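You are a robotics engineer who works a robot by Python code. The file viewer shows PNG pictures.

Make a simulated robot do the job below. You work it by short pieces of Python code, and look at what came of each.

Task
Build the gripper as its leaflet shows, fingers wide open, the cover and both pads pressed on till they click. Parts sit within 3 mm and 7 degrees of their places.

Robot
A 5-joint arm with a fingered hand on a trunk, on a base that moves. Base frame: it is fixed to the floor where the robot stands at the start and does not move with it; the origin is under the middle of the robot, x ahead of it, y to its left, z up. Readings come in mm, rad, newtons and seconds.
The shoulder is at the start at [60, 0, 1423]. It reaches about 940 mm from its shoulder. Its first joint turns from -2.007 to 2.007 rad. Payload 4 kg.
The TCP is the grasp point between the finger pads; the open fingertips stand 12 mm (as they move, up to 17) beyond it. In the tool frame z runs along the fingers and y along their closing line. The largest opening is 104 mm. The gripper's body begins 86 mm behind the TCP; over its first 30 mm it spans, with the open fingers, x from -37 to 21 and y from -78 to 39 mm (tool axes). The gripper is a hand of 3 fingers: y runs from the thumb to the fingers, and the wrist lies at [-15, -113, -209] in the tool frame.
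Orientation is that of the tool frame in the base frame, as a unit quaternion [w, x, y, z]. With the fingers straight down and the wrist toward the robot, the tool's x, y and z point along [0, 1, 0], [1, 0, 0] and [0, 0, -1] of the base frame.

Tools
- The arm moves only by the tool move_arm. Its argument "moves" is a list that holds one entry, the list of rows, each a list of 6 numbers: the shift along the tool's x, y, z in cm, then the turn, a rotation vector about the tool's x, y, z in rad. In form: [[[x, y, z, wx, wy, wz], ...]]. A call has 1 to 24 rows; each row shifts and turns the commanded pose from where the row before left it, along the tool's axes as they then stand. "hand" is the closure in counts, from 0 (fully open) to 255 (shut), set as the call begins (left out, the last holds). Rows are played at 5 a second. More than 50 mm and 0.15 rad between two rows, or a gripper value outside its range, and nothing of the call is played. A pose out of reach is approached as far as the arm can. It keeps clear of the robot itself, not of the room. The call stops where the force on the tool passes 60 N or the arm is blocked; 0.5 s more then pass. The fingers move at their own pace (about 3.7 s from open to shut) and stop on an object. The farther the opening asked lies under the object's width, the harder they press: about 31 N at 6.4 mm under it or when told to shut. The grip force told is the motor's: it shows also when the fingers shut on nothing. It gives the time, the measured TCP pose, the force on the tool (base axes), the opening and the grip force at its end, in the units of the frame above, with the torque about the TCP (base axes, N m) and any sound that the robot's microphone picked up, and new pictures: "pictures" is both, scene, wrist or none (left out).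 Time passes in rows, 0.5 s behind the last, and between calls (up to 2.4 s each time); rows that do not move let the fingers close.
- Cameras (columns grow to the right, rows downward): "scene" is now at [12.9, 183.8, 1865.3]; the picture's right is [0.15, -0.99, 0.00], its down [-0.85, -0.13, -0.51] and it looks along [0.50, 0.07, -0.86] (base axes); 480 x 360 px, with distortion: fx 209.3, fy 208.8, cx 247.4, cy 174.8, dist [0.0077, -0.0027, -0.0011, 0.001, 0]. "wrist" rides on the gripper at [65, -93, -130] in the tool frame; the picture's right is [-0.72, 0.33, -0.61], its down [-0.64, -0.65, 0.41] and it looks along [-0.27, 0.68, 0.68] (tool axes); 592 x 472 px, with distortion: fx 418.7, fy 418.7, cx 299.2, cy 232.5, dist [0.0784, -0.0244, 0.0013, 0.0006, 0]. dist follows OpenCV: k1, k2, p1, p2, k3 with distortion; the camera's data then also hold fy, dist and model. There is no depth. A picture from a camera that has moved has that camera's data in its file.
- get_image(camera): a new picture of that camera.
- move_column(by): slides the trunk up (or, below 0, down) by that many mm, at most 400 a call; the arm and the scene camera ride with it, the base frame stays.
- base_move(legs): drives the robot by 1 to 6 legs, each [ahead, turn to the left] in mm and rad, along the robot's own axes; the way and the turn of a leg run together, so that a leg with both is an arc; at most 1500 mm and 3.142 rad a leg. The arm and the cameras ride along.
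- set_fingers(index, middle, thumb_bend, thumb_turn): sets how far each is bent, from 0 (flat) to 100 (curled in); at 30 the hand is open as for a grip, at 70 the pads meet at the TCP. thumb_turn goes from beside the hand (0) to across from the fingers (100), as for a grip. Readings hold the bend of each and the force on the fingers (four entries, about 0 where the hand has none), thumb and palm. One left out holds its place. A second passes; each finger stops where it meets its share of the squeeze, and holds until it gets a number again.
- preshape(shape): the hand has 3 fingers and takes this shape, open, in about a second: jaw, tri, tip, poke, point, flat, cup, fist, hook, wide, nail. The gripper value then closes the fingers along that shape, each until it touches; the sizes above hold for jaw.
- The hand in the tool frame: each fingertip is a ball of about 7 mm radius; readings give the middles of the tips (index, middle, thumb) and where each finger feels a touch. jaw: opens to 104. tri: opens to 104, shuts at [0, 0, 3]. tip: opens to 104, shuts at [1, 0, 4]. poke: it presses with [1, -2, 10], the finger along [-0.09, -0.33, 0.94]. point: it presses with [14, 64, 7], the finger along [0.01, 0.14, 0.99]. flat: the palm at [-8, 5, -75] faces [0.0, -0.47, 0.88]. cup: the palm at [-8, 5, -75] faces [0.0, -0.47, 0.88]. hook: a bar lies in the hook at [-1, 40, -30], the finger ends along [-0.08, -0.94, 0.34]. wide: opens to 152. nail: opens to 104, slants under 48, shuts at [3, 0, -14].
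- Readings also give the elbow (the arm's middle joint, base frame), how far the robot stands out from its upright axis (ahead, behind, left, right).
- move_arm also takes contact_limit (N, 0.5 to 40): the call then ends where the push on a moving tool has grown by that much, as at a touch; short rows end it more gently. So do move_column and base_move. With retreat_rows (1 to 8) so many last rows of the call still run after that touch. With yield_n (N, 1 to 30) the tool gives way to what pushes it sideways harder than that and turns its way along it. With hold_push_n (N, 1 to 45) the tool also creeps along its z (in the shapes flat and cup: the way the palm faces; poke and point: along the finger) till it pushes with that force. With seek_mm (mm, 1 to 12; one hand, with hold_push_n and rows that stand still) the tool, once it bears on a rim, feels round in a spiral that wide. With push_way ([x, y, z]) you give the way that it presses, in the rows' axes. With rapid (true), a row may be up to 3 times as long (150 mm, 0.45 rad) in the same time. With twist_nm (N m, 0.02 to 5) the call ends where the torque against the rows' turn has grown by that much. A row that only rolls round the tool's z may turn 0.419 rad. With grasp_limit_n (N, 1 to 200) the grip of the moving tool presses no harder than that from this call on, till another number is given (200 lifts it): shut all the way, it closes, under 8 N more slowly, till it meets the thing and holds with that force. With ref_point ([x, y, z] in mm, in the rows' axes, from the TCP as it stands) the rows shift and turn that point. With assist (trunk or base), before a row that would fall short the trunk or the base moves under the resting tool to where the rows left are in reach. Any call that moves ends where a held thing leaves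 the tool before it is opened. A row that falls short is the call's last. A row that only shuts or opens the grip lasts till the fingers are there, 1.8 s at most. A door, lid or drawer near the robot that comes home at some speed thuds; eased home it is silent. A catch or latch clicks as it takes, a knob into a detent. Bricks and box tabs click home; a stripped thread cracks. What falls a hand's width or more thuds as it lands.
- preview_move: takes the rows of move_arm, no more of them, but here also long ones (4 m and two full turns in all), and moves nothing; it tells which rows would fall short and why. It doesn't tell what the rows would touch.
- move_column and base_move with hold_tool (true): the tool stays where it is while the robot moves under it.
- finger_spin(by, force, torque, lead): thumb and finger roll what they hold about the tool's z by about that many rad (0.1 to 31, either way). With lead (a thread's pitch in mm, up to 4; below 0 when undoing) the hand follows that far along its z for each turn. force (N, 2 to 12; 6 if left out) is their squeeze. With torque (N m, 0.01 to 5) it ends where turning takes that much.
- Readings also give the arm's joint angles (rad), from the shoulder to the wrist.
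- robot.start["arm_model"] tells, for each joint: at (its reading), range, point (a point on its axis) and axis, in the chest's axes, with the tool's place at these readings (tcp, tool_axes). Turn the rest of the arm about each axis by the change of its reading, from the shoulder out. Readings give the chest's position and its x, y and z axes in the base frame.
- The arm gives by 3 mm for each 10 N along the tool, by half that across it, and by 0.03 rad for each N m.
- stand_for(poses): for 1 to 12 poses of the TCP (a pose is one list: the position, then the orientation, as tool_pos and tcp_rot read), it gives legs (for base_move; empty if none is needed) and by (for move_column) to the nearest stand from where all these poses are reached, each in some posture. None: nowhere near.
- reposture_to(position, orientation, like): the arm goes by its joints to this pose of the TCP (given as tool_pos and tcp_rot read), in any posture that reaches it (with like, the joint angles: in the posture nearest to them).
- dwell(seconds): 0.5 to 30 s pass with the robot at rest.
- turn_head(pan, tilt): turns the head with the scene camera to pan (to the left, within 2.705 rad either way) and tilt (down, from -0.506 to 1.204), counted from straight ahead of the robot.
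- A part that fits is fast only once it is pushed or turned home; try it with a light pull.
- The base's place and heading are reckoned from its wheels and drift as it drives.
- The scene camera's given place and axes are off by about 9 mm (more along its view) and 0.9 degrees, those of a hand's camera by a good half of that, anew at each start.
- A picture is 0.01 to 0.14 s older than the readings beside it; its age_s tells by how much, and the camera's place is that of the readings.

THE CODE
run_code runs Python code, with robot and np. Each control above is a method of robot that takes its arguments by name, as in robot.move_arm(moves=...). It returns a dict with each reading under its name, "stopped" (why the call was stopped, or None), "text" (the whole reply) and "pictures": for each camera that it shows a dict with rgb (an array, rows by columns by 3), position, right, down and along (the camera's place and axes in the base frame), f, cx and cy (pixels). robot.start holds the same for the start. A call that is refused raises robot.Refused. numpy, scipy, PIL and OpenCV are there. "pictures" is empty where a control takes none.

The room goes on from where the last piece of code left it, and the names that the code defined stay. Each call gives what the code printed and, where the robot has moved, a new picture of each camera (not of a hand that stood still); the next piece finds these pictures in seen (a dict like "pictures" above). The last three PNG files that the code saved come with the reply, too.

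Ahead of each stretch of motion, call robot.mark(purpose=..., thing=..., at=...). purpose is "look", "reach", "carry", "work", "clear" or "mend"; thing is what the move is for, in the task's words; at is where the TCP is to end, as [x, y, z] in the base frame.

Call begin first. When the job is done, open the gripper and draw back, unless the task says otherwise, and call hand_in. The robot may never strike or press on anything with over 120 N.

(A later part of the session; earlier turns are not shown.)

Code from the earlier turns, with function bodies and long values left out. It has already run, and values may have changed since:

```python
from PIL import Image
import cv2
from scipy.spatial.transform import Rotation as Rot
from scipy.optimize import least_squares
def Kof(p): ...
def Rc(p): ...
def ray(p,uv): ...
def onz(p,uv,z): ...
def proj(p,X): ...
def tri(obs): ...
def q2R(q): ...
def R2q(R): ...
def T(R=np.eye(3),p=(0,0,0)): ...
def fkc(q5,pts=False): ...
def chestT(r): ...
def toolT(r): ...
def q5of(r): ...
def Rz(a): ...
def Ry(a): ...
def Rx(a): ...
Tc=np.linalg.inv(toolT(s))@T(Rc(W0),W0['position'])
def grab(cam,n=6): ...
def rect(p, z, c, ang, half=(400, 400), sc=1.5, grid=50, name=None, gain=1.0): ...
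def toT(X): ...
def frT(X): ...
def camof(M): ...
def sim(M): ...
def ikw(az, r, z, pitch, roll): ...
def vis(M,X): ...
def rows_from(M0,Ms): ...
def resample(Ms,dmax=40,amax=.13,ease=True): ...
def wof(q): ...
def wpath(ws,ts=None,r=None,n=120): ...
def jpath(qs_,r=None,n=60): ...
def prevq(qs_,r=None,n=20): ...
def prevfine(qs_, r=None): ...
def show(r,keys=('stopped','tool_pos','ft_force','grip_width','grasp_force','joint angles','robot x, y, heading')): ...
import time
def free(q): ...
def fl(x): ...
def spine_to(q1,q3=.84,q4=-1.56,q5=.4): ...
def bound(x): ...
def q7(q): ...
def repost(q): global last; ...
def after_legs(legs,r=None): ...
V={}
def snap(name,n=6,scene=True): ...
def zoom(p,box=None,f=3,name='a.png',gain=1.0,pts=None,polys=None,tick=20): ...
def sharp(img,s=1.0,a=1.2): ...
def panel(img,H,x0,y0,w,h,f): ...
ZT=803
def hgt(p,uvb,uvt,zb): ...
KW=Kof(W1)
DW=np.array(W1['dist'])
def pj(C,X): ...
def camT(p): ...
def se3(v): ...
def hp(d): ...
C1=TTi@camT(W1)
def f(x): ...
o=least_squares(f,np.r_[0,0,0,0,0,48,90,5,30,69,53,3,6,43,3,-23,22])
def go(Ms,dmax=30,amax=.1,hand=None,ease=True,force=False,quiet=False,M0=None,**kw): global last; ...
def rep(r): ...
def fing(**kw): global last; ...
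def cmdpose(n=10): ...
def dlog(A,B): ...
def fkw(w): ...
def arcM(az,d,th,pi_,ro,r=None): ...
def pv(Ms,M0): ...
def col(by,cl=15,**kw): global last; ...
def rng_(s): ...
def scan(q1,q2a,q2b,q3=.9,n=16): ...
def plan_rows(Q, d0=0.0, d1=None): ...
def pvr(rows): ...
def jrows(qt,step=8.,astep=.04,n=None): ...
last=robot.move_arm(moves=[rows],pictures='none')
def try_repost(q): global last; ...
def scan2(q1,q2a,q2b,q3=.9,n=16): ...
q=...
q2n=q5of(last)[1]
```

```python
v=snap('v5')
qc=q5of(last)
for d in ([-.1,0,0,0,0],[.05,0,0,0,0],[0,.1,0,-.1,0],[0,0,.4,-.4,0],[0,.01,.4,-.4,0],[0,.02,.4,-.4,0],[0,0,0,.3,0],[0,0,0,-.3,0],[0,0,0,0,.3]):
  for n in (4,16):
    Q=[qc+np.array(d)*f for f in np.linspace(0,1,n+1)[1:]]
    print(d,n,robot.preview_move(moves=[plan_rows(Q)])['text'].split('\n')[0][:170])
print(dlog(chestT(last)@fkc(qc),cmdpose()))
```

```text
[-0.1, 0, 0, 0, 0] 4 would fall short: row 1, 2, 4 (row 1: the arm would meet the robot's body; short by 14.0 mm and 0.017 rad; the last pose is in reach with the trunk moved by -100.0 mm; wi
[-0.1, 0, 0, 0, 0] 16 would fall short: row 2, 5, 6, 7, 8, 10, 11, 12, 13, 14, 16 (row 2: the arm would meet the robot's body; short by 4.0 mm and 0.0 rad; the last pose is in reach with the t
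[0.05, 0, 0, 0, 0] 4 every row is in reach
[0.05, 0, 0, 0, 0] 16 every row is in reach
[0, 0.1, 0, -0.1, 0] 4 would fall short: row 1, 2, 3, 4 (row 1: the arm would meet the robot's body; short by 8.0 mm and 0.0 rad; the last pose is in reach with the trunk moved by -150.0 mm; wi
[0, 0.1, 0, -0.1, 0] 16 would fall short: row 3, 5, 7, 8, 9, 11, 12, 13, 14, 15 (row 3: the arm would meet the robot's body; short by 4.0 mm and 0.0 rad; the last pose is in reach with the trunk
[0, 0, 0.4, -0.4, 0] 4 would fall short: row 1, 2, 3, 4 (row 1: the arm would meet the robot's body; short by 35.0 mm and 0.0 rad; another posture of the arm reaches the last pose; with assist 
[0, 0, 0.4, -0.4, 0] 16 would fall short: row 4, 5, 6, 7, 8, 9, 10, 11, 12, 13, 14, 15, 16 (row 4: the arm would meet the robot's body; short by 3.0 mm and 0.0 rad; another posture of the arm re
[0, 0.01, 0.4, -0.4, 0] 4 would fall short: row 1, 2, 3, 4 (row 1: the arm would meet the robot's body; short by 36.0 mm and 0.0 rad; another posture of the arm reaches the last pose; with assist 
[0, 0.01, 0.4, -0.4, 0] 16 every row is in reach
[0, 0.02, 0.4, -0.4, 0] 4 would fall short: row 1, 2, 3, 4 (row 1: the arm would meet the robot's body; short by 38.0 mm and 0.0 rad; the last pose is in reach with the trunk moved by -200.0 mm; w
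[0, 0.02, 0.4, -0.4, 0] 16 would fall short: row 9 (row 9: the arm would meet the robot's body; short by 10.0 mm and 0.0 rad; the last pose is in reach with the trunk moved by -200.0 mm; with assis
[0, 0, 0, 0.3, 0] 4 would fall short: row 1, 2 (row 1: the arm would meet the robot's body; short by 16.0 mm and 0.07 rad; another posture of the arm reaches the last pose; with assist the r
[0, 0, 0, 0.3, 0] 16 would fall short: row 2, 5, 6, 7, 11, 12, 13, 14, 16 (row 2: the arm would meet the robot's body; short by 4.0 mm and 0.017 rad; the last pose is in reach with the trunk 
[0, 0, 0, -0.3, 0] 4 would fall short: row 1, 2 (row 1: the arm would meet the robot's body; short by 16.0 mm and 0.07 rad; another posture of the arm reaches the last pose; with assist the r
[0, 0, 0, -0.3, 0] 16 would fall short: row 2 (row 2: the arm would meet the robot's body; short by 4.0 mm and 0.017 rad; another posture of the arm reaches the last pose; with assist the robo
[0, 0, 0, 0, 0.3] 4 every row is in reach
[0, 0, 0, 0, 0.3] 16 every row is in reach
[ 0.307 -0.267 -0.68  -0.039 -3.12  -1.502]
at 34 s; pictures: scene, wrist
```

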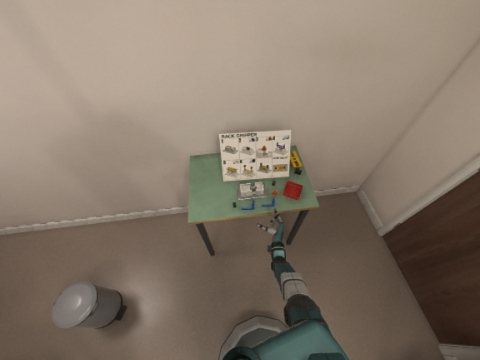

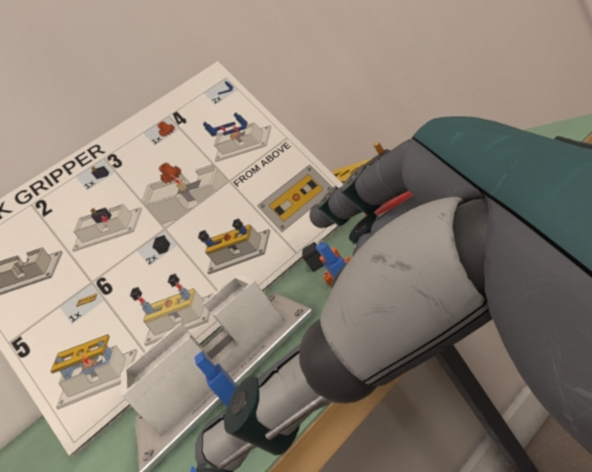

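```python
def scan3(dq2s,dq3=.3,dq1=0,dq4=None):
    qc=q5of(last);dq4=-dq3 if dq4 is None else dq4
    for k0 in dq2s:
        Q=[]
        for f in np.linspace(0,1,21)[1:]**1.3:
            k=k0*min(1,8*f);Q.append(qc+np.array([dq1*f,k,dq3*f-k*1.96,dq4*f+k*.96,0]))
        bad=pvr(plan_rows(Q));print('%.3f'%(qc[1]+k0),''.join('#' if i+1 in bad else '.' for i in range(20)))
scan3(np.arange(-.012,.04,.003));print();scan3(np.arange(-.012,.04,.004),dq1=.04)
```

```text
2.304 .###################
2.307 .#.#################
2.310 ....################
2.313 ....################
2.316 ...............#..##
2.319 ....................
2.322 ....................
2.325 ....................
2.328 ........#...........
2.331 ...#................
2.334 ...#...##......#####
2.337 .....#..#.........#.
2.340 .....#..#........###
2.343 ..#..#..#...........
2.346 ..##...#............
2.349 ..##..#.............
2.352 ..##..#.............
2.355 ..##..#.............

2.304 .###################
2.308 .#.#################
2.312 .#..################
2.316 ....................
2.320 ....................
2.324 ....................
2.328 .....#..............
2.332 ...#................
2.336 .....#..............
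2.340 ...#....#...........
2.344 ..##....#...........
2.348 ..##....#...........
2.352 ..##....#...........
at 34 s; pictures: scene, wrist
```

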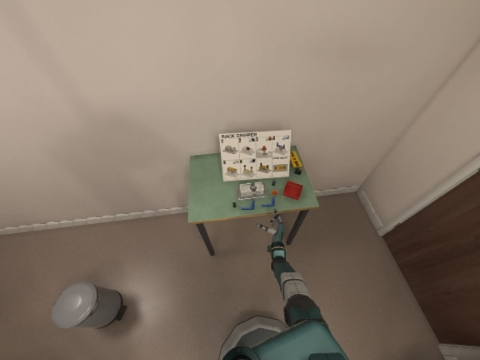

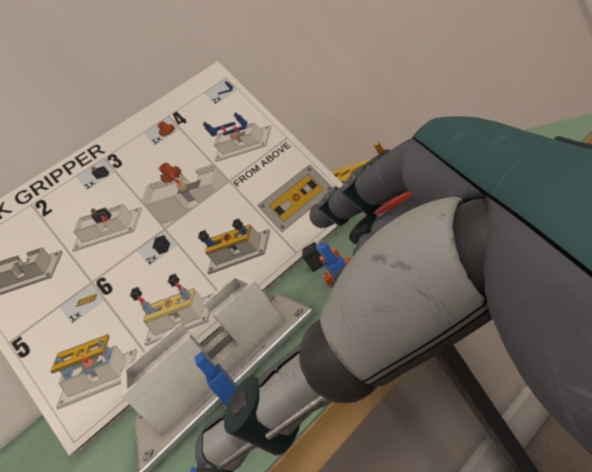

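```python
from scipy.ndimage import map_coordinates
def b_house(d):
    Pw,Pl,ph,Bw,Bl,Hh,tw,te,Hf,n0,n1,Hn,pw,p0,p1=d;Hb=12.
    B=[(-Pw,Pw,-Pl,Pl,0,ph),(-Bw,Bw,-Bl,Bl,ph,Hb),(-Bw,Bw,p0,Bl,Hb,Hf),(-Bw,Bw,-Bl,p1,Hb,Hf),(-Bw,Bw,Bl-te,Bl,Hf,Hh),(-Bw,Bw,-Bl,-Bl+te,Hf,Hh)]
    for a,b,c,e in ((-Bw,-pw,-Bw,-Bw+tw),(pw,Bw,Bw-tw,Bw)):
        B+=[(a,b,n0,p0,Hb,Hf),(a,b,p1,n1,Hb,Hf),(a,b,n1,n0,Hb,Hn),(c,e,n0,Bl-te,Hf,Hh),(c,e,-Bl+te,n1,Hf,Hh)]
    return np.array(B)
def b_rack(d):   # origin under the finger's middle; bar runs to +y, its back at -x
    fx,fy,fh,px,py,ph,xb,bw,bl,bh=d
    return np.array([(-fx,fx,-fy,fy,0,fh),(-px,px,-py,py,fh,ph),(-xb,-fx,-fy,fy,0,bh),(-xb,-xb+bw,fy,bl,0,bh)])
def b_box(d): return np.array([(-d[0],d[0],-d[1],d[1],0,d[2])])
DIM=dict(house=np.array([45.4,88,4.6,26.9,66.4,51.6,4.3,5.4,42.5,2.8,-22.8,19.5,10.5,10.5,-30.5]),rack=np.array([6,6,44,3,3,58,18,6,70,9.]),pad=np.array([8,8,18.]),motor=np.array([10,20,30.]))
BX=dict(house=b_house,rack=b_rack,pad=b_box,motor=b_box)
def inside(B,P): return ((P[:,None,:]>B[None,:,0::2])&(P[:,None,:]<B[None,:,1::2])).all(2).any(1)
def samples(kind,step=2.5):
    B=BX[kind](DIM[kind]);I=[];U=[];A=[]
    for i,b in enumerate(B):
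        for ax in range(3):
            n=max(1,int((b[2*ax+1]-b[2*ax])/step));o=[k for k in range(3) if k!=ax]
            for s1 in (0,1):
                for s2 in (0,1):
                    for t in (np.arange(n)+.5)/n:
                        u=np.zeros(3);u[ax]=t;u[o]=s1,s2;I.append(i);U.append(u);A.append(ax)
    I,U,A=np.array(I),np.array(U),np.array(A);P=spts(B,I,U);cnt=0;E=np.eye(3)
    for s1 in (-.15,.15):
        for s2 in (-.15,.15): cnt=cnt+inside(B,P+s1*E[(A+1)%3]+s2*E[(A+2)%3])
    k=(cnt==1)|(cnt==3)
    if kind=='rack': k&=~((I==3)&(U[:,0]==1))
    return I[k],U[k],A[k]
def spts(B,I,U): return B[I][:,0::2]*(1-U)+B[I][:,1::2]*U
def ap(M,X): return np.atleast_2d(np.array(X,float))@M[:3,:3].T+M[:3,3]
def hidden(c,P,objs):
    h=np.zeros(len(P),bool)
    for kind,M in objs:
        Mi=np.linalg.inv(M);B=BX[kind](DIM[kind]);o=ap(Mi,c)[0];D=ap(Mi,P)-o;L=np.linalg.norm(D,axis=1);D=D/L[:,None]+1e-12
        t0=(B[None,:,0::2]+.05-o)/D[:,None,:];t1=(B[None,:,1::2]-.05-o)/D[:,None,:]
        a=np.minimum(t0,t1).max(2);b=np.maximum(t0,t1).min(2);h|=((a<b)&(a<L[:,None]-.6)&(b>0)).any(1)
    return h
HE=Tc.copy()
def handmask(r):
    m=np.zeros((472,592),np.uint8)
    cv2.fillPoly(m,[np.array([(592,132),(500,118),(430,112),(410,134),(385,160),(395,205),(345,262),(318,318),(297,350),(305,390),(340,405),(400,380),(485,322),(592,455)])],1)
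    F=np.array(r['fingertips']);u=pj(HE,F)
    for i,(base,mid) in enumerate((((415,165),F[0]+[2,12,-22]),((420,190),F[1]+[-2,12,-22]),((335,360),F[2]+[2,-14,-20]))):
        if i==1 and r['bend'][1]>80: cv2.line(m,(350,280),(380,230),1,50);continue
        P=np.array([u[i],pj(HE,mid)[0],base]).clip(-2000,2000).astype(np.int32);cv2.polylines(m,[P[:2]],False,1,48 if i==2 else 38);cv2.polylines(m,[P[1:]],False,1,75 if i==2 else 52)
    return m
def prep(v):
    if 'g' not in v:
        f=np.sqrt(v['w']['rgb'].astype(np.float32)/255)*255;f=cv2.GaussianBlur(f,(0,0),.6)
        v['g']=(cv2.Sobel(f,-1,1,0,ksize=3)/8,cv2.Sobel(f,-1,0,1,ksize=3)/8)
    if 'm' not in v: v['m']=handmask(v['r'])
def gnorm(v,P,N):
    gx,gy=v['g'];o=0
    for c in range(3):
        o=o+(map_coordinates(gx[...,c],[P[...,1],P[...,0]],order=1)*N[...,0]+map_coordinates(gy[...,c],[P[...,1],P[...,0]],order=1)*N[...,1])**2
    return np.sqrt(o)
def vissamp(v,C,kind,M,objs,step=2.5,usemask=True):
    prep(v);I,U,A=samples(kind,step);P=ap(M,spts(BX[kind](DIM[kind]),I,U));u=pj(C,P);u2=pj(C,P+M[:3,:3].T[A]*.5)
    Y=(P-C[:3,3])@C[:3,:3]
    k=~hidden(C[:3,3],P,[(kind,M)]+list(objs))&(u[:,0]>3)&(u[:,0]<588)&(u[:,1]>3)&(u[:,1]<468)&(Y[:,2]>.6*np.linalg.norm(Y,axis=1))
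    ui=np.clip(u,0,[591,471]).astype(int)
    if usemask: k&=v['m'][ui[:,1],ui[:,0]]==0
    t=u2-u;t/=np.linalg.norm(t,axis=1)[:,None];N=np.c_[-t[:,1],t[:,0]]
    return I[k],U[k],P[k],u[k],N[k]
def match(v,C,kind,M,objs=(),R=3,thr=1.5,step=2.5):
    I,U,P,u,N=vissamp(v,C,kind,M,objs,step);ss=np.arange(-R,R+.01,.125)
    G=gnorm(v,u[:,None,:]+ss[None,:,None]*N[:,None,:],N[:,None,:])
    from scipy.ndimage import gaussian_filter1d
    G=gaussian_filter1d(G,3,axis=1);j=(G*np.exp(-(ss/R/1.5)**2/2)).argmax(1)
    for _ in range(6): jj=np.clip(j,1,len(ss)-2);ar=np.arange(len(j));j=np.clip(j+np.where(G[ar,jj+1]>G[ar,jj],1,np.where(G[ar,jj-1]>G[ar,jj],-1,0)),0,len(ss)-1)
    g=G[np.arange(len(j)),j];k=(g>thr)&(j>0)&(j<len(ss)-1)
    return dict(I=I[k],U=U[k],u=(u+ss[j][:,None]*N)[k],N=N[k],w=np.clip(g[k]/6,.3,1))
def mres(m,C,kind,M,d=None):
    if len(m['I'])==0: return np.zeros(0)
    return ((pj(C,ap(M,spts(BX[kind](DIM[kind] if d is None else d),m['I'],m['U'])))-m['u'])*m['N']).sum(1)*m['w']
def P4(x,y,yaw,z=0): return T(Rz(yaw),(x,y,z))
def overlay(v,C,objs,box=None,f=3,name='a.png',gain=1.2,extra=None):
    box=box or (0,0,592,472);o=zoom(v['w'],box,f,None,gain);x0,y0=max(int(box[0]),0),max(int(box[1]),0)
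    for i,(kind,M) in enumerate(objs):
        u=vissamp(v,C,kind,M,objs[:i]+objs[i+1:],1.5,False)[3]
        for p in (u-[x0,y0]+.5)*f-.5: cv2.circle(o,(int(p[0]*16),int(p[1]*16)),14,(255,0,255),-1,cv2.LINE_AA,4)
    if extra is not None:
        for p in (pj(C,extra)-[x0,y0]+.5)*f-.5: cv2.circle(o,(int(p[0]*16),int(p[1]*16)),24,(0,255,255),-1,cv2.LINE_AA,4)
    if name: Image.fromarray(o).save(name)
    return o
C1f=C1.copy();C1f[:3,:3]=Rot.from_rotvec(o.x[:3]).as_matrix()@C1[:3,:3];C1f[:2,3]+=o.x[3:5]
def onH(C,uv,z):
    q=cv2.undistortPoints(np.array([[uv]],float),KW,DW)[0,0];d=C[:3,:3]@np.r_[q,1];return C[:3,3]+d*(z-C[2,3])/d[2]
a,b=onH(C1f,(182,422),0),onH(C1f,(280.7,354.3),0);yw=np.arctan2(*(a-b)[[1,0]])-np.pi/2;print(a,b,yw,np.linalg.norm(a-b))
c=b+Rz(yw)@[18,6,0];POSE=dict(house=np.eye(4),rack1=P4(c[0],c[1],yw))
a,b=onH(C1f,(121.3,447.7),0),onH(C1f,(144,428.5),0);yw=np.arctan2(*(a-b)[[1,0]])-np.pi/2;c=b+Rz(yw)@[8,8,0];POSE['pad1']=P4(c[0],c[1],yw);print(a,b,yw)
overlay(V['v1'],C1f,[('house',POSE['house']),('rack',POSE['rack1']),('pad',POSE['pad1'])],(90,200,340,455),5);
```

```text
[-111.367   76.777    0.   ] [-118.636    1.393    0.   ] -0.09612830799374916 75.73296201104738
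[-92.203 117.773   0.   ] [-90.053 101.433   0.   ] 0.13080915946805005
at 34 s; pictures: a.png
```

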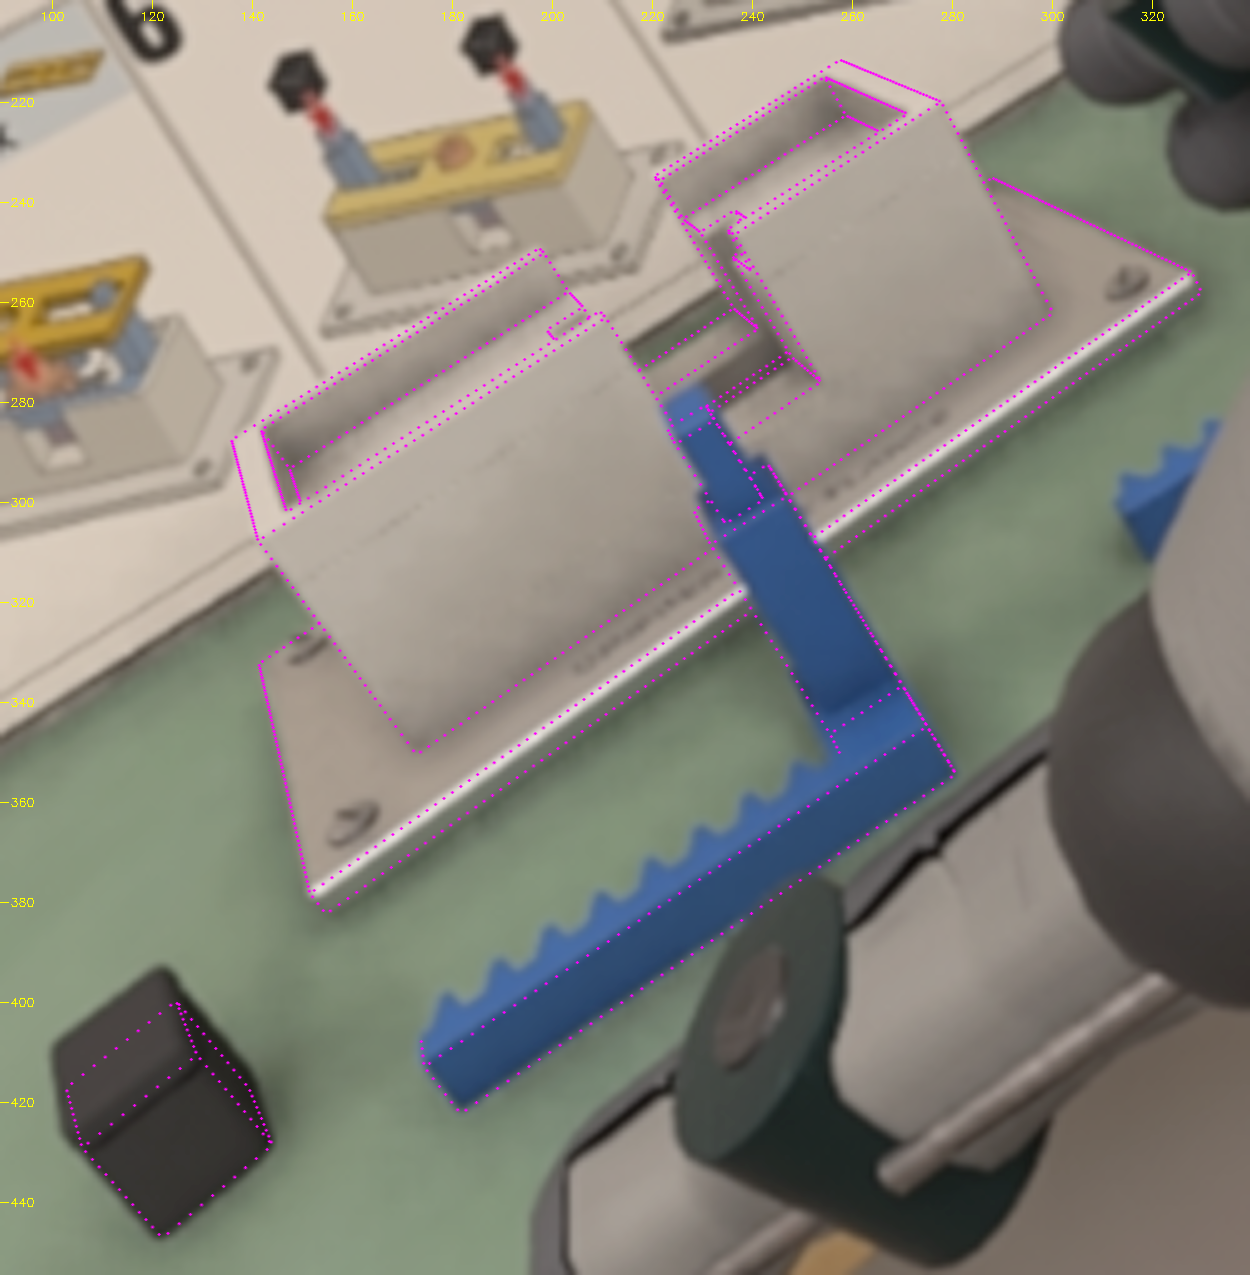

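```python
def b_pad(d): return np.array([(-d[0],d[0],-d[1],d[1],0,d[2]),(-d[3],d[3],-d[4],d[4],d[2],d[5])])
BX['pad']=b_pad;DIM['pad']=np.array([8,8,17.5,10,8,20.5])
DIM['rack']=np.array([6,6,42.5,3,3,57,22,6,70,9.]);POSE['rack1']=POSE['rack1']@P4(4,0,0)
def Mtool(r): return chestT(r)@fkc(q5of(r))
def Mview(v):
    r=v['r'];C=chestT(r);x,y,h=r['robot x, y, heading'];return C@fkc(q5of(r))
TIPS=[((4.9,58.5,3.1),(314.2,208)),((-11.6,58.4,3.2),(335.5,229.3))]
kindof=lambda n:n.rstrip('0123456789')
def xyw(M): return np.array([M[0,3],M[1,3],np.arctan2(M[1,0],M[0,0])])
# stand: H <- base frame
X=C1f@np.linalg.inv(Mview(V['v1'])@Tc);STAND={1:np.r_[xyw(X)]};STAND[1][:2]=C1f[:2,3]-(Rz(STAND[1][2])@(Mview(V['v1'])@Tc)[:3,3])[:2]
def HB(st,zt=None): return P4(*st,-(ZT if zt is None else zt))
HE=np.linalg.inv(HB(STAND[1])@Mview(V['v1']))@C1f
for n in ('v1','v3','v5'): V[n].update(st=1,dv=np.zeros(6),objs=['house','rack1','pad1'])
def Cview(v,st=None,he=None,zt=None,dv=None):
    return HB(STAND[v['st']] if st is None else st,zt)@Mview(v)@se3(v['dv'] if dv is None else dv)@(HE if he is None else he)
def BA(names,kinds=(),poses=(),calib=True,stands=None,Rs=(3,2,1.5),sd=.35,sr=.001,dsig=1.5):
    global HE,ZT
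    vs=[V[n] for n in names];sts=sorted({v['st'] for v in vs}) if stands is None else stands;D0={k:DIM[k].copy() for k in kinds}
    for R in Rs:
        ms=[[(n,match(v,Cview(v),kindof(n),POSE[n],[(kindof(k),POSE[k]) for k in v['objs'] if k!=n],R,step=2.5 if n=='house' else 1.2)) for n in v['objs']] for v in vs]
        E=np.linalg.inv(Tc)@HE;he0=np.r_[E[:3,3],Rot.from_matrix(E[:3,:3]).as_rotvec()]
        parts=[('he',he0),('zt',[ZT])]*calib+[(('st',k),STAND[k]) for k in sts]+[(('dv',i),v['dv']) for i,v in enumerate(vs)]+[(('dim',k),DIM[k]) for k in kinds]+[(('pose',k),xyw(POSE[k])) for k in poses]
        idx=np.cumsum([0]+[len(p[1]) for p in parts]);un=lambda x:{p[0]:x[a:b] for p,a,b in zip(parts,idx,idx[1:])}
        def f(x):
            P=un(x);he=Tc@se3(P['he']) if calib else HE;zt=P['zt'][0] if calib else ZT;out=[]
            for i,v in enumerate(vs):
                C=Cview(v,P.get(('st',v['st'])),he,zt,P['dv',i])
                for n,m in ms[i]:
                    e=mres(m,C,kindof(n),P4(*P['pose',n],POSE[n][2,3]) if n in poses else POSE[n],P.get(('dim',kindof(n))))/.4
                    out.append(np.sign(e)*np.sqrt(np.log1p(e*e))*.4)
                out.append(P['dv',i]/([sd]*3+[sr]*3))
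            if calib: out+=[P['he']/([4,4,5]+[.01]*3),((pj(he,[a for a,b in TIPS])-[b for a,b in TIPS])/1.).ravel()]
            for k in kinds: out.append((P['dim',k]-D0[k])/dsig)
            return np.concatenate(out)
        x0=np.concatenate([p[1] for p in parts]).astype(float);o=least_squares(f,x0,x_scale='jac',max_nfev=25);P=un(o.x)
        if calib: HE=Tc@se3(P['he']);ZT=P['zt'][0]
        for k in sts: STAND[k]=P['st',k]
        for i,v in enumerate(vs): v['dv']=P['dv',i]
        for k in kinds: DIM[k]=P['dim',k]
        for k in poses: POSE[k]=P4(*P['pose',k],POSE[k][2,3])
    S=un(np.sqrt(np.diag(np.linalg.pinv(o.jac.T@o.jac))))
    for k in P:
        if k[0]!='dv': print(k,P[k],'+-',S[k] if k[0]!='dim' else '')
    print('dv max',np.abs([v['dv'] for v in vs]).max(0),[[(n,len(m['I']),round(float(np.median(abs(mres(m,Cview(v),kindof(n),POSE[n])/m['w']))),2)) for n,m in mm if len(m['I'])] for v,mm in zip(vs,ms)])
def ov(n,box=None,f=3,name='a.png',gain=1.2,extra=None,more=()):
    v=V[n];return overlay(v,Cview(v),[(kindof(k),POSE[k]) for k in v['objs']]+list(more),box,f,name,gain,extra)
t0=time.time();BA(['v1','v3','v5'],['house','rack','pad'],['rack1','pad1'],Rs=(4,3,2,1.5));print(time.time()-t0)
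ov('v3',(60,150,400,430),4);ov('v5',(100,230,380,472),4,'b.png');
```

```text
he [ 2.045  4.051 -4.444 -0.012  0.008 -0.009] +- [1.287 0.878 3.276 0.004 0.006 0.002]
zt [801.692] +- [1.686]
('st', 1) [-548.002  -54.306   -0.428] +- [4.037 2.99  0.007]
('dim', 'house') [ 42.788  88.8     3.307  26.497  66.496  52.295   0.42    4.976  42.27    3.061 -22.369  19.765   9.852  10.264 -30.5  ] +- 
('dim', 'rack') [ 7.472  5.693 43.084  6.656  3.212 58.007 22.854  5.999 70.463  9.173] +- 
('dim', 'pad') [10.195  8.337 17.152 11.985  8.305 21.85 ] +- 
('pose', 'rack1') [-93.131   4.469  -0.101] +- [1.149 0.222 0.003]
('pose', 'pad1') [-79.649 110.222   0.083] +- [1.092 0.752 0.008]
dv max [0.117 0.375 0.122 0.    0.    0.001] [[('house', 567, 0.2), ('rack1', 368, 0.12), ('pad1', 146, 0.12)], [('house', 528, 0.23), ('rack1', 378, 0.11), ('pad1', 148, 0.13)], [('house', 605, 0.22), ('rack1', 156, 0.36)]]
10.689884185791016
at 34 s; pictures: a.png, b.png
```

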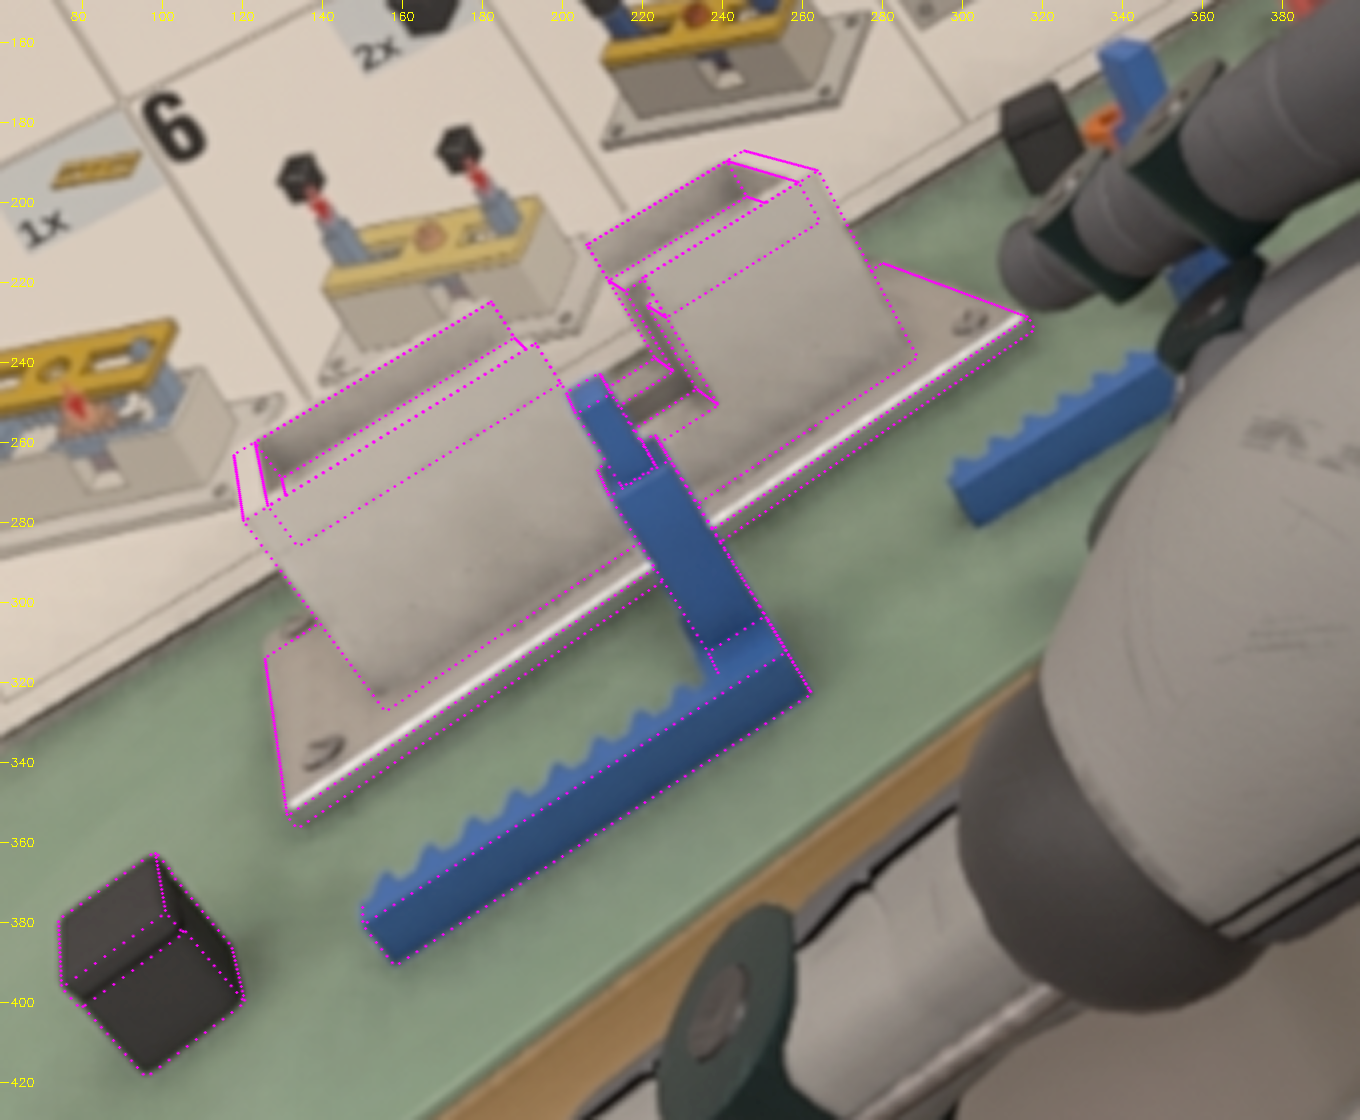

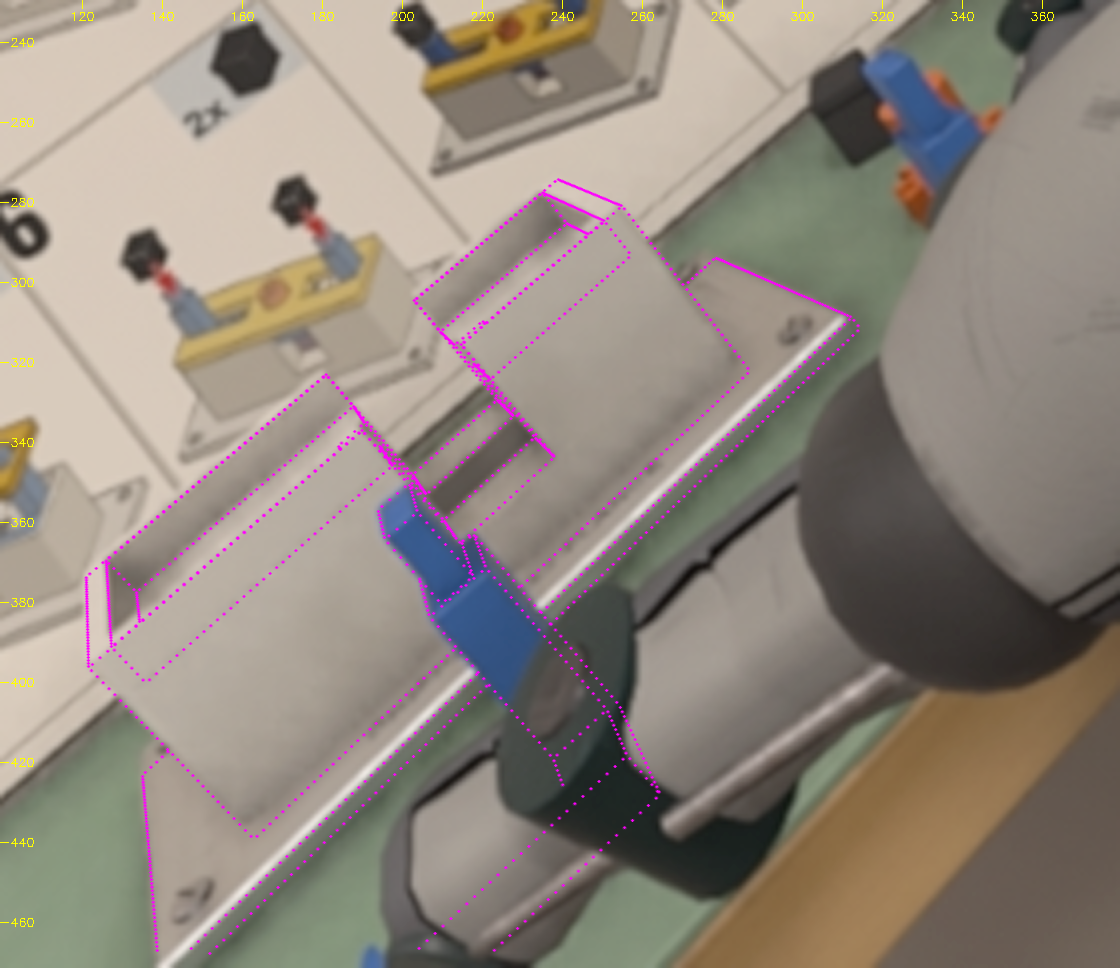

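```python
_match=match
def match(v,C,kind,M,objs=(),R=3,thr=1.5,step=2.5):
    m=_match(v,C,kind,M,objs,R,thr,step)
    if len(m['I'])==0: return m
    _,_,_,u,N=vissamp(v,C,kind,M,objs,1.0,False);u0=pj(C,ap(M,spts(BX[kind](DIM[kind]),m['I'],m['U'])))
    D=u[None]-u0[:,None];dn=abs((D*m['N'][:,None]).sum(2));dt=np.sqrt(np.maximum((D**2).sum(2)-dn**2,0));par=abs(m['N']@N.T)>.9
    k=~((dn>.25)&(dn<2.6)&(dt<1.5)&par).any(1)
    if kind=='house': k&=~((m['I']==1)&(m['U'][:,2]==0))
    return {a:b[k] for a,b in m.items()}
DIM['house'][[3,6]]=28,4.5;DIM['house'][2]=4
BA(['v1','v3','v5'],['house','rack','pad'],['rack1','pad1'],Rs=(2,1.5),dsig=.5)
def rectH(n,z,c,half,sc,grid=20,name='a.png',gain=1.2):
    v=V[n];C=Cview(v);p=dict(v['w']);p.update(position=C[:3,3],right=C[:3,0],down=C[:3,1],along=C[:3,2]);return rect(p,z,np.array(c,float),0,half,sc,grid,name,gain)
rectH('v3',0,(0,0),(330,420),1.8,50);
C3=Cview(V['v3'])
for n,uv in dict(leafBL=(58,335),leafBR=(374,141),r2end=(304.5,281),pad2=(319,198),edge1=(160,431),edge2=(316,314),rightedge=(592,119)).items(): print(n,onH(C3,uv,0))
zoom(V['v3']['w'],(340,70,520,170),8,'b.png',1.5,tick=10);
```

```text
he [ 1.95   3.529 -4.12  -0.015  0.009 -0.01 ] +- [1.305 0.879 3.281 0.004 0.006 0.003]
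zt [801.347] +- [1.37]
('st', 1) [-548.578  -54.093   -0.428] +- [3.131 3.12  0.007]
('dim', 'house') [ 42.881  88.806   3.007  27.851  66.283  52.88    4.411   5.176  42.632   3.04  -22.496  19.34    9.715  10.223 -30.5  ] +- 
('dim', 'rack') [ 7.763  5.696 42.999  6.726  3.186 58.067 22.921  5.999 70.452  9.206] +- 
('dim', 'pad') [10.31   8.326 17.147 11.98   8.312 21.835] +- 
('pose', 'rack1') [-93.558   4.373  -0.101] +- [0.745 0.239 0.004]
('pose', 'pad1') [-80.192 110.11    0.084] +- [0.729 0.376 0.008]
dv max [0.1   0.401 0.15  0.    0.    0.001] [[('house', 343, 0.18), ('rack1', 336, 0.13), ('pad1', 127, 0.12)], [('house', 333, 0.22), ('rack1', 338, 0.12), ('pad1', 147, 0.13)], [('house', 395, 0.18), ('rack1', 116, 0.25)]]
leafBL [110.121 160.76    0.   ]
leafBR [  97.855 -261.863    0.   ]
r2end [-103.118  -41.621    0.   ]
pad2 [  29.646 -132.377    0.   ]
edge1 [-146.477   80.501    0.   ]
edge2 [-146.832  -27.109    0.   ]
rightedge [-153.288 -285.394    0.   ]
at 34 s; pictures: a.png, b.png
```

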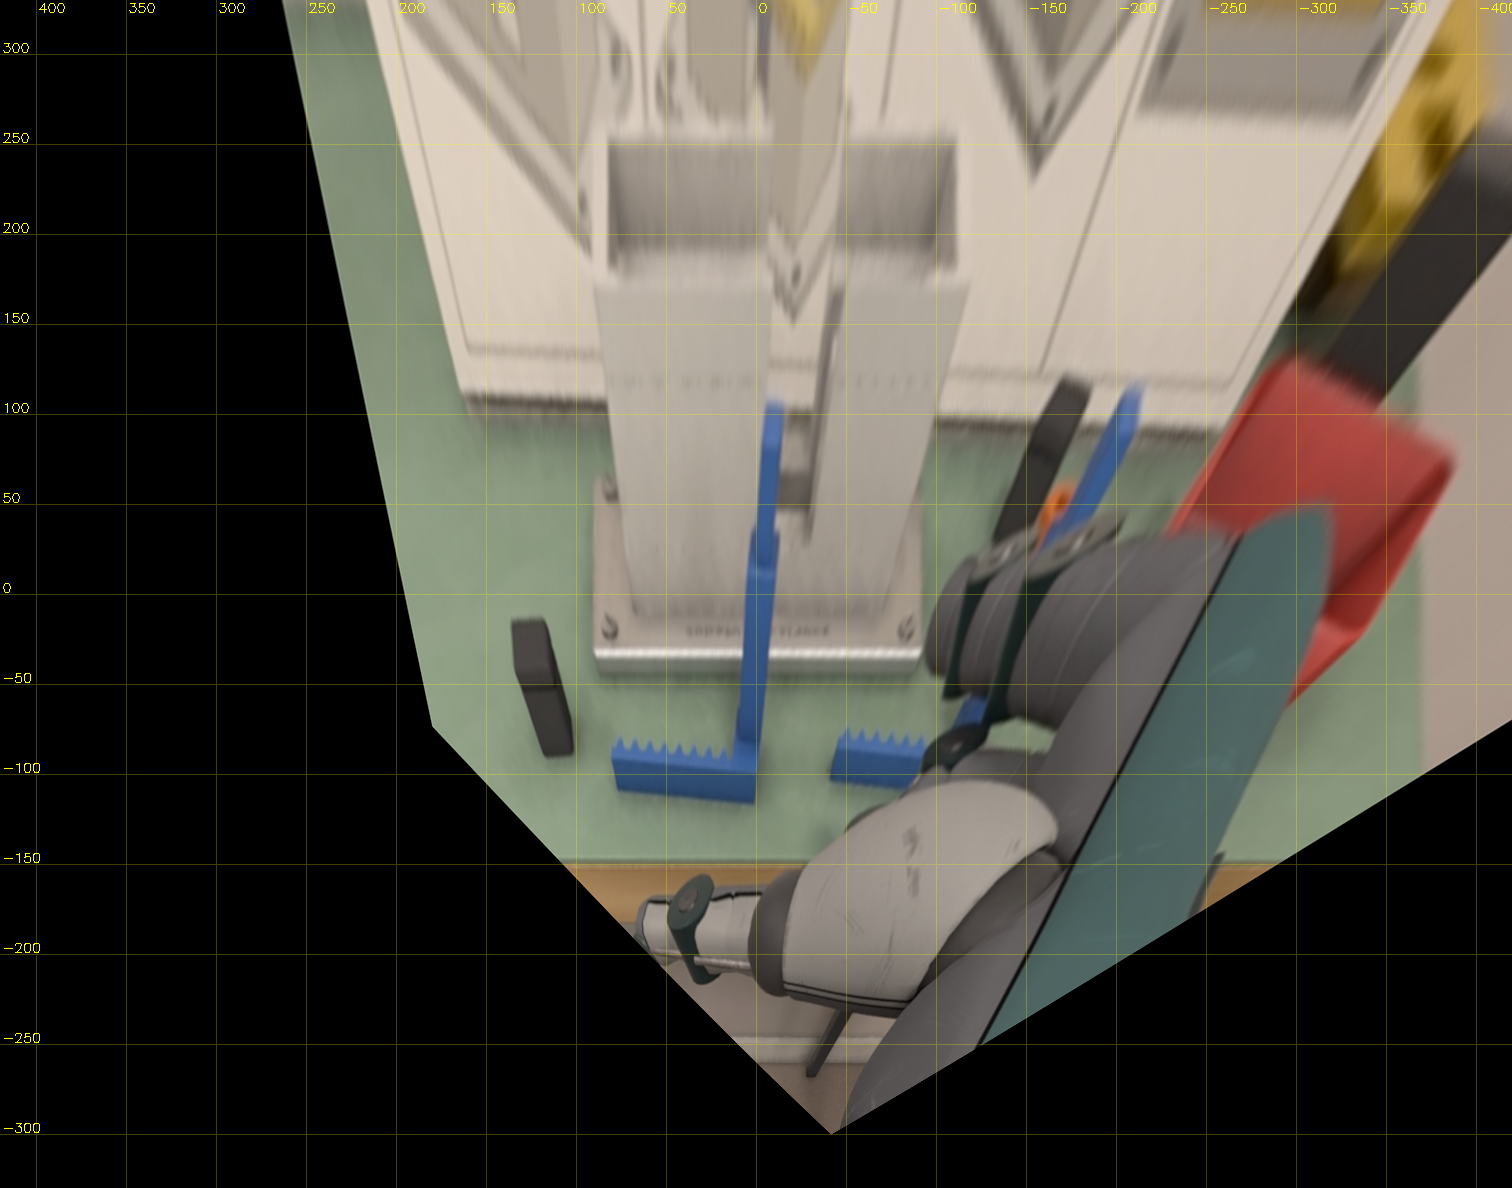

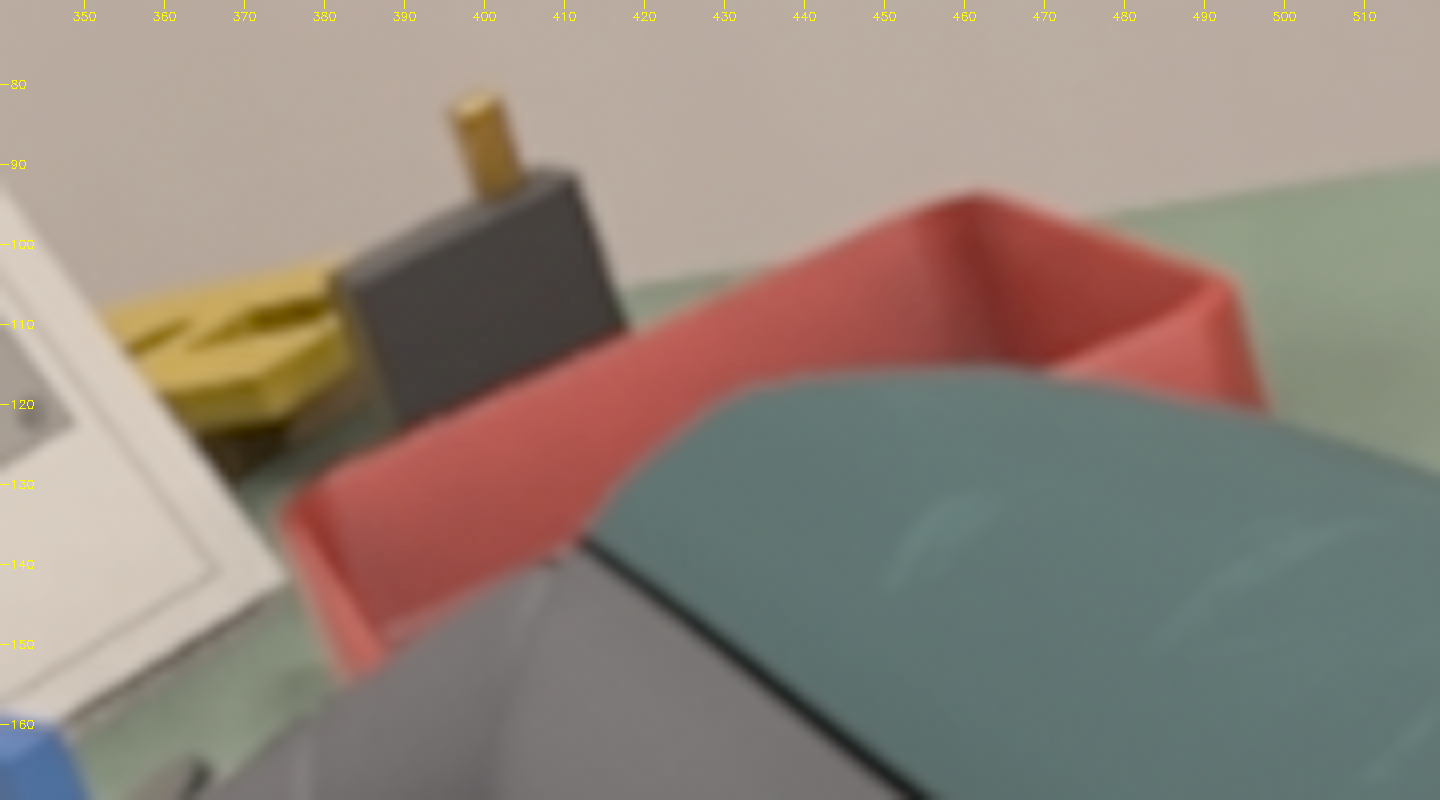

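```python
CUR=1
def HBc(): return HB(STAND[CUR])
def toolH(r=None): return HBc()@Mtool(r or last)
def baseH(r=None):
    x,y,h=(r or last)['robot x, y, heading'];C=chestT(r or last);return xyw(HBc()@P4(x,y,np.arctan2(C[1,0],C[0,0])))
def atB(p): return fl(ap(np.linalg.inv(HBc()),p)[0])
def wrap(a): return (a+np.pi)%(2*np.pi)-np.pi
def zhead(M): return np.arctan2(M[1,1],M[0,1])+np.pi/2      # heading of the hand, square to the closing line
def handang(e,rho=0):
    f=lambda x:(lambda M:[M[2,1]-np.sin(rho),np.arctan2(-M[2,2],M[2,0])-e])(fkw([1.24,420,-555,x[0],x[1]]))
    return least_squares(f,[1.7,1.4]).x
def desc(M): return 'xyz %s head %.1f e %.1f rho %.1f'%(M[:3,3].round(1),np.degrees(wrap(zhead(M))),np.degrees(np.arctan2(-M[2,2],M[2,0])),np.degrees(np.arcsin(M[2,1])))
def leg(b,d,t):
    x,y,h=b;c=d*np.sinc(t/2/np.pi);return np.array([x+c*np.cos(h+t/2),y+c*np.sin(h+t/2),h+t])
def runlegs(b,legs,n=1):
    out=[np.array(b,float)]
    for d,t in legs:
        b0=out[-1]
        for f in np.linspace(0,1,n+1)[1:]: out.append(leg(b0,d*f,t*f))
    return np.array(out)
def stand_for(p,head,q=None):
    # base pose (H) that puts the TCP over p with that hand heading
    M=np.linalg.inv(P4(*baseH()))@HBc()@chestT(last)@fkc(q5of(last) if q is None else q)
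    h=head-zhead(M);return np.r_[np.array(p[:2])-(Rz(h)@M[:3,3])[:2],wrap(h)]
def base_clear(B):
    x,y=B[:,0],B[:,1]
    def rd(x0,x1,y0,y1): return np.hypot(np.maximum(np.maximum(x0-x,x-x1),0),np.maximum(np.maximum(y0-y,y-y1),0))
    return np.min([rd(-150,340,-372,380),335-x,y+1170,np.hypot(x+400,y-1100)-150,rd(-3000,-850,830,2000)],0)-326
HPT=np.array([[1,66,5],[0,-66,5],[0,0,12],[0,70,-30],[20,40,-90],[65,-93,-130],[-15,-113,-209]])
def leaf_clear(P):
    # distance to the leaflet (a slab leaning back)
    xl=100+.577*P[:,2];dx=np.maximum(xl-P[:,0],0)*.866;dy=np.maximum(np.maximum(P[:,1]-163,-263-P[:,1]),0);return np.hypot(dx,dy)
def check(legs,pts=HPT):
    b=baseH();B=runlegs(b,legs,12);M=np.linalg.inv(P4(*b))@toolH()
    return base_clear(B).min(),min(leaf_clear(ap(P4(*x)@M,pts)).min() for x in B)
def plan_base(goal,pts=HPT,minb=25,minl=35,verbose=True,nl=(2,3)):
    b=baseH();best=[];rg=np.random.default_rng(0);M=np.linalg.inv(P4(*b))@toolH();L=np.linalg.norm(goal[:2]-b[:2])
    from scipy.optimize import minimize
    for n in nl:
      for k in range(10):
        x0=np.c_[rg.normal(size=n)*(L+30)/300,rg.normal(size=n)*.4].ravel()
        lg=lambda x:x.reshape(-1,2)*[300,1]
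        eq=lambda x:(lambda e:np.r_[(e[:2]-goal[:2])/300,e[2]-b[2]-wrap(goal[2]-b[2])])(runlegs(b,lg(x))[-1])
        cost=lambda x:np.sum(np.sqrt(lg(x)[:,0]**2+(500*lg(x)[:,1])**2+25))/300
        o=minimize(cost,x0,constraints=dict(type='eq',fun=eq),method='SLSQP')
        if abs(eq(o.x)).max()<1e-3:
            cb,cl=check(lg(o.x),pts);best.append((o.fun*300+40*n+10*max(0,minb-cb)+10*max(0,minl-cl),lg(o.x),cb,cl))
    best.sort(key=lambda t:t[0])
    if verbose: print('from',b,'to',goal,'legs',best[0][1].tolist(),'clear',best[0][2:])
    return best[0][1]
for e in (0,5,10,15,20): print(e,handang(np.radians(e)),desc(fkw([0,422,1476-555-ZT,*handang(np.radians(e))])))
print(desc(toolH()),baseH())
C1_=Cview(V['v1']);print(onH(C1_,(396,144),0),onH(C1_,(390,126.5),31),onH(C1_,(418.5,113),31),onH(C3,(383,106.5),31),onH(C3,(411.5,91.5),31))
g=stand_for((100,-312),np.radians(62));legs=plan_base(g)
```

```text
0 [1.571 1.571] xyz [717.3  35.1 134.8] head 37.0 e 0.0 rho -0.0
5 [1.64  1.518] xyz [717.7  35.9 116.6] head 37.1 e 5.0 rho -0.0
10 [1.71  1.465] xyz [716.6  36.5  98.3] head 37.4 e 10.0 rho -0.0
15 [1.779 1.411] xyz [714.2  37.1  80.2] head 38.0 e 15.0 rho -0.0
20 [1.847 1.355] xyz [710.3  37.5  62.4] head 38.7 e 20.0 rho -0.0
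xyz [-215.3  -41.4   95.3] head 30.7 e 7.9 rho 9.2 [-882.649   59.792   -1.362]
[ 123.402 -308.602    0.   ] [ 106.918 -298.132   31.   ] [  89.674 -333.57    31.   ] [ 103.544 -296.036   31.   ] [  91.851 -335.257   31.   ]
from [-882.649   59.792   -1.362] to [-523.06  -571.711   -0.817] legs [[241.46849777710943, 0.2516291416553581], [493.6451982007133, 0.2937895715806169]] clear (np.float64(97.1530621991152), np.float64(56.902650584019575))
at 34 s; pictures: none, as the robot has not moved
```

```python
BLOG=[]
def drive(legs,cl=None):
    global last,CUR
    b0=baseH();kw=dict(contact_limit=cl) if cl else {}
    last=robot.base_move(legs=[fl(l) for l in legs],**kw);STAND[max(STAND)+1]=STAND[CUR].copy();CUR=max(STAND);rep(last)
    e=runlegs(b0,legs)[-1];BLOG.append((b0,np.array(legs),baseH(),CUR));print('  base want',e,'odom',baseH(),desc(toolH()))
def head_at(p):
    global last
    b=baseH();c=b[:2]+(Rz(b[2])@[0,184,0])[:2];d=np.array(p[:2])-c
    last=robot.turn_head(pan=float(wrap(np.arctan2(d[1],d[0])-b[2])),tilt=float(min(1.2,np.arctan2(1080,np.linalg.norm(d)))))
g=stand_for((76,-400),np.radians(53));legs=plan_base(g)
robot.mark(purpose='reach',thing='motor',at=atB((76,-400,124)))
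col(28.5,20)
if not last['stopped']: drive(legs)
def look(name,objs=('house',),n=5):
    v=snap(name,n,scene=False);v.update(st=CUR,dv=np.zeros(6),objs=list(objs));return v
look('v6');POSE['motor']=P4(107,-319,np.radians(159));ov('v6',f=2.2,more=[('motor',POSE['motor'])]);
```

```text
from [-882.649   59.792   -1.362] to [-580.017 -559.045   -0.974] legs [[279.2319791704568, 0.2605048049121788], [413.84518444495166, 0.12783427564430655]] clear (np.float64(142.93578302336778), np.float64(120.85838861853662))
t 35.0 tcp [298.6, 149.5, 894.7] q [-1.241  2.318  0.346 -1.079  1.361] col 1447.0 F [-0.1, 0.0, 0.0] w 104.0 0.0 ["stopped: the arm was blocked (arm near the robot's body); the commanded pose is now the measured one"]
at 35 s; pictures: scene, wrist, a.png
```

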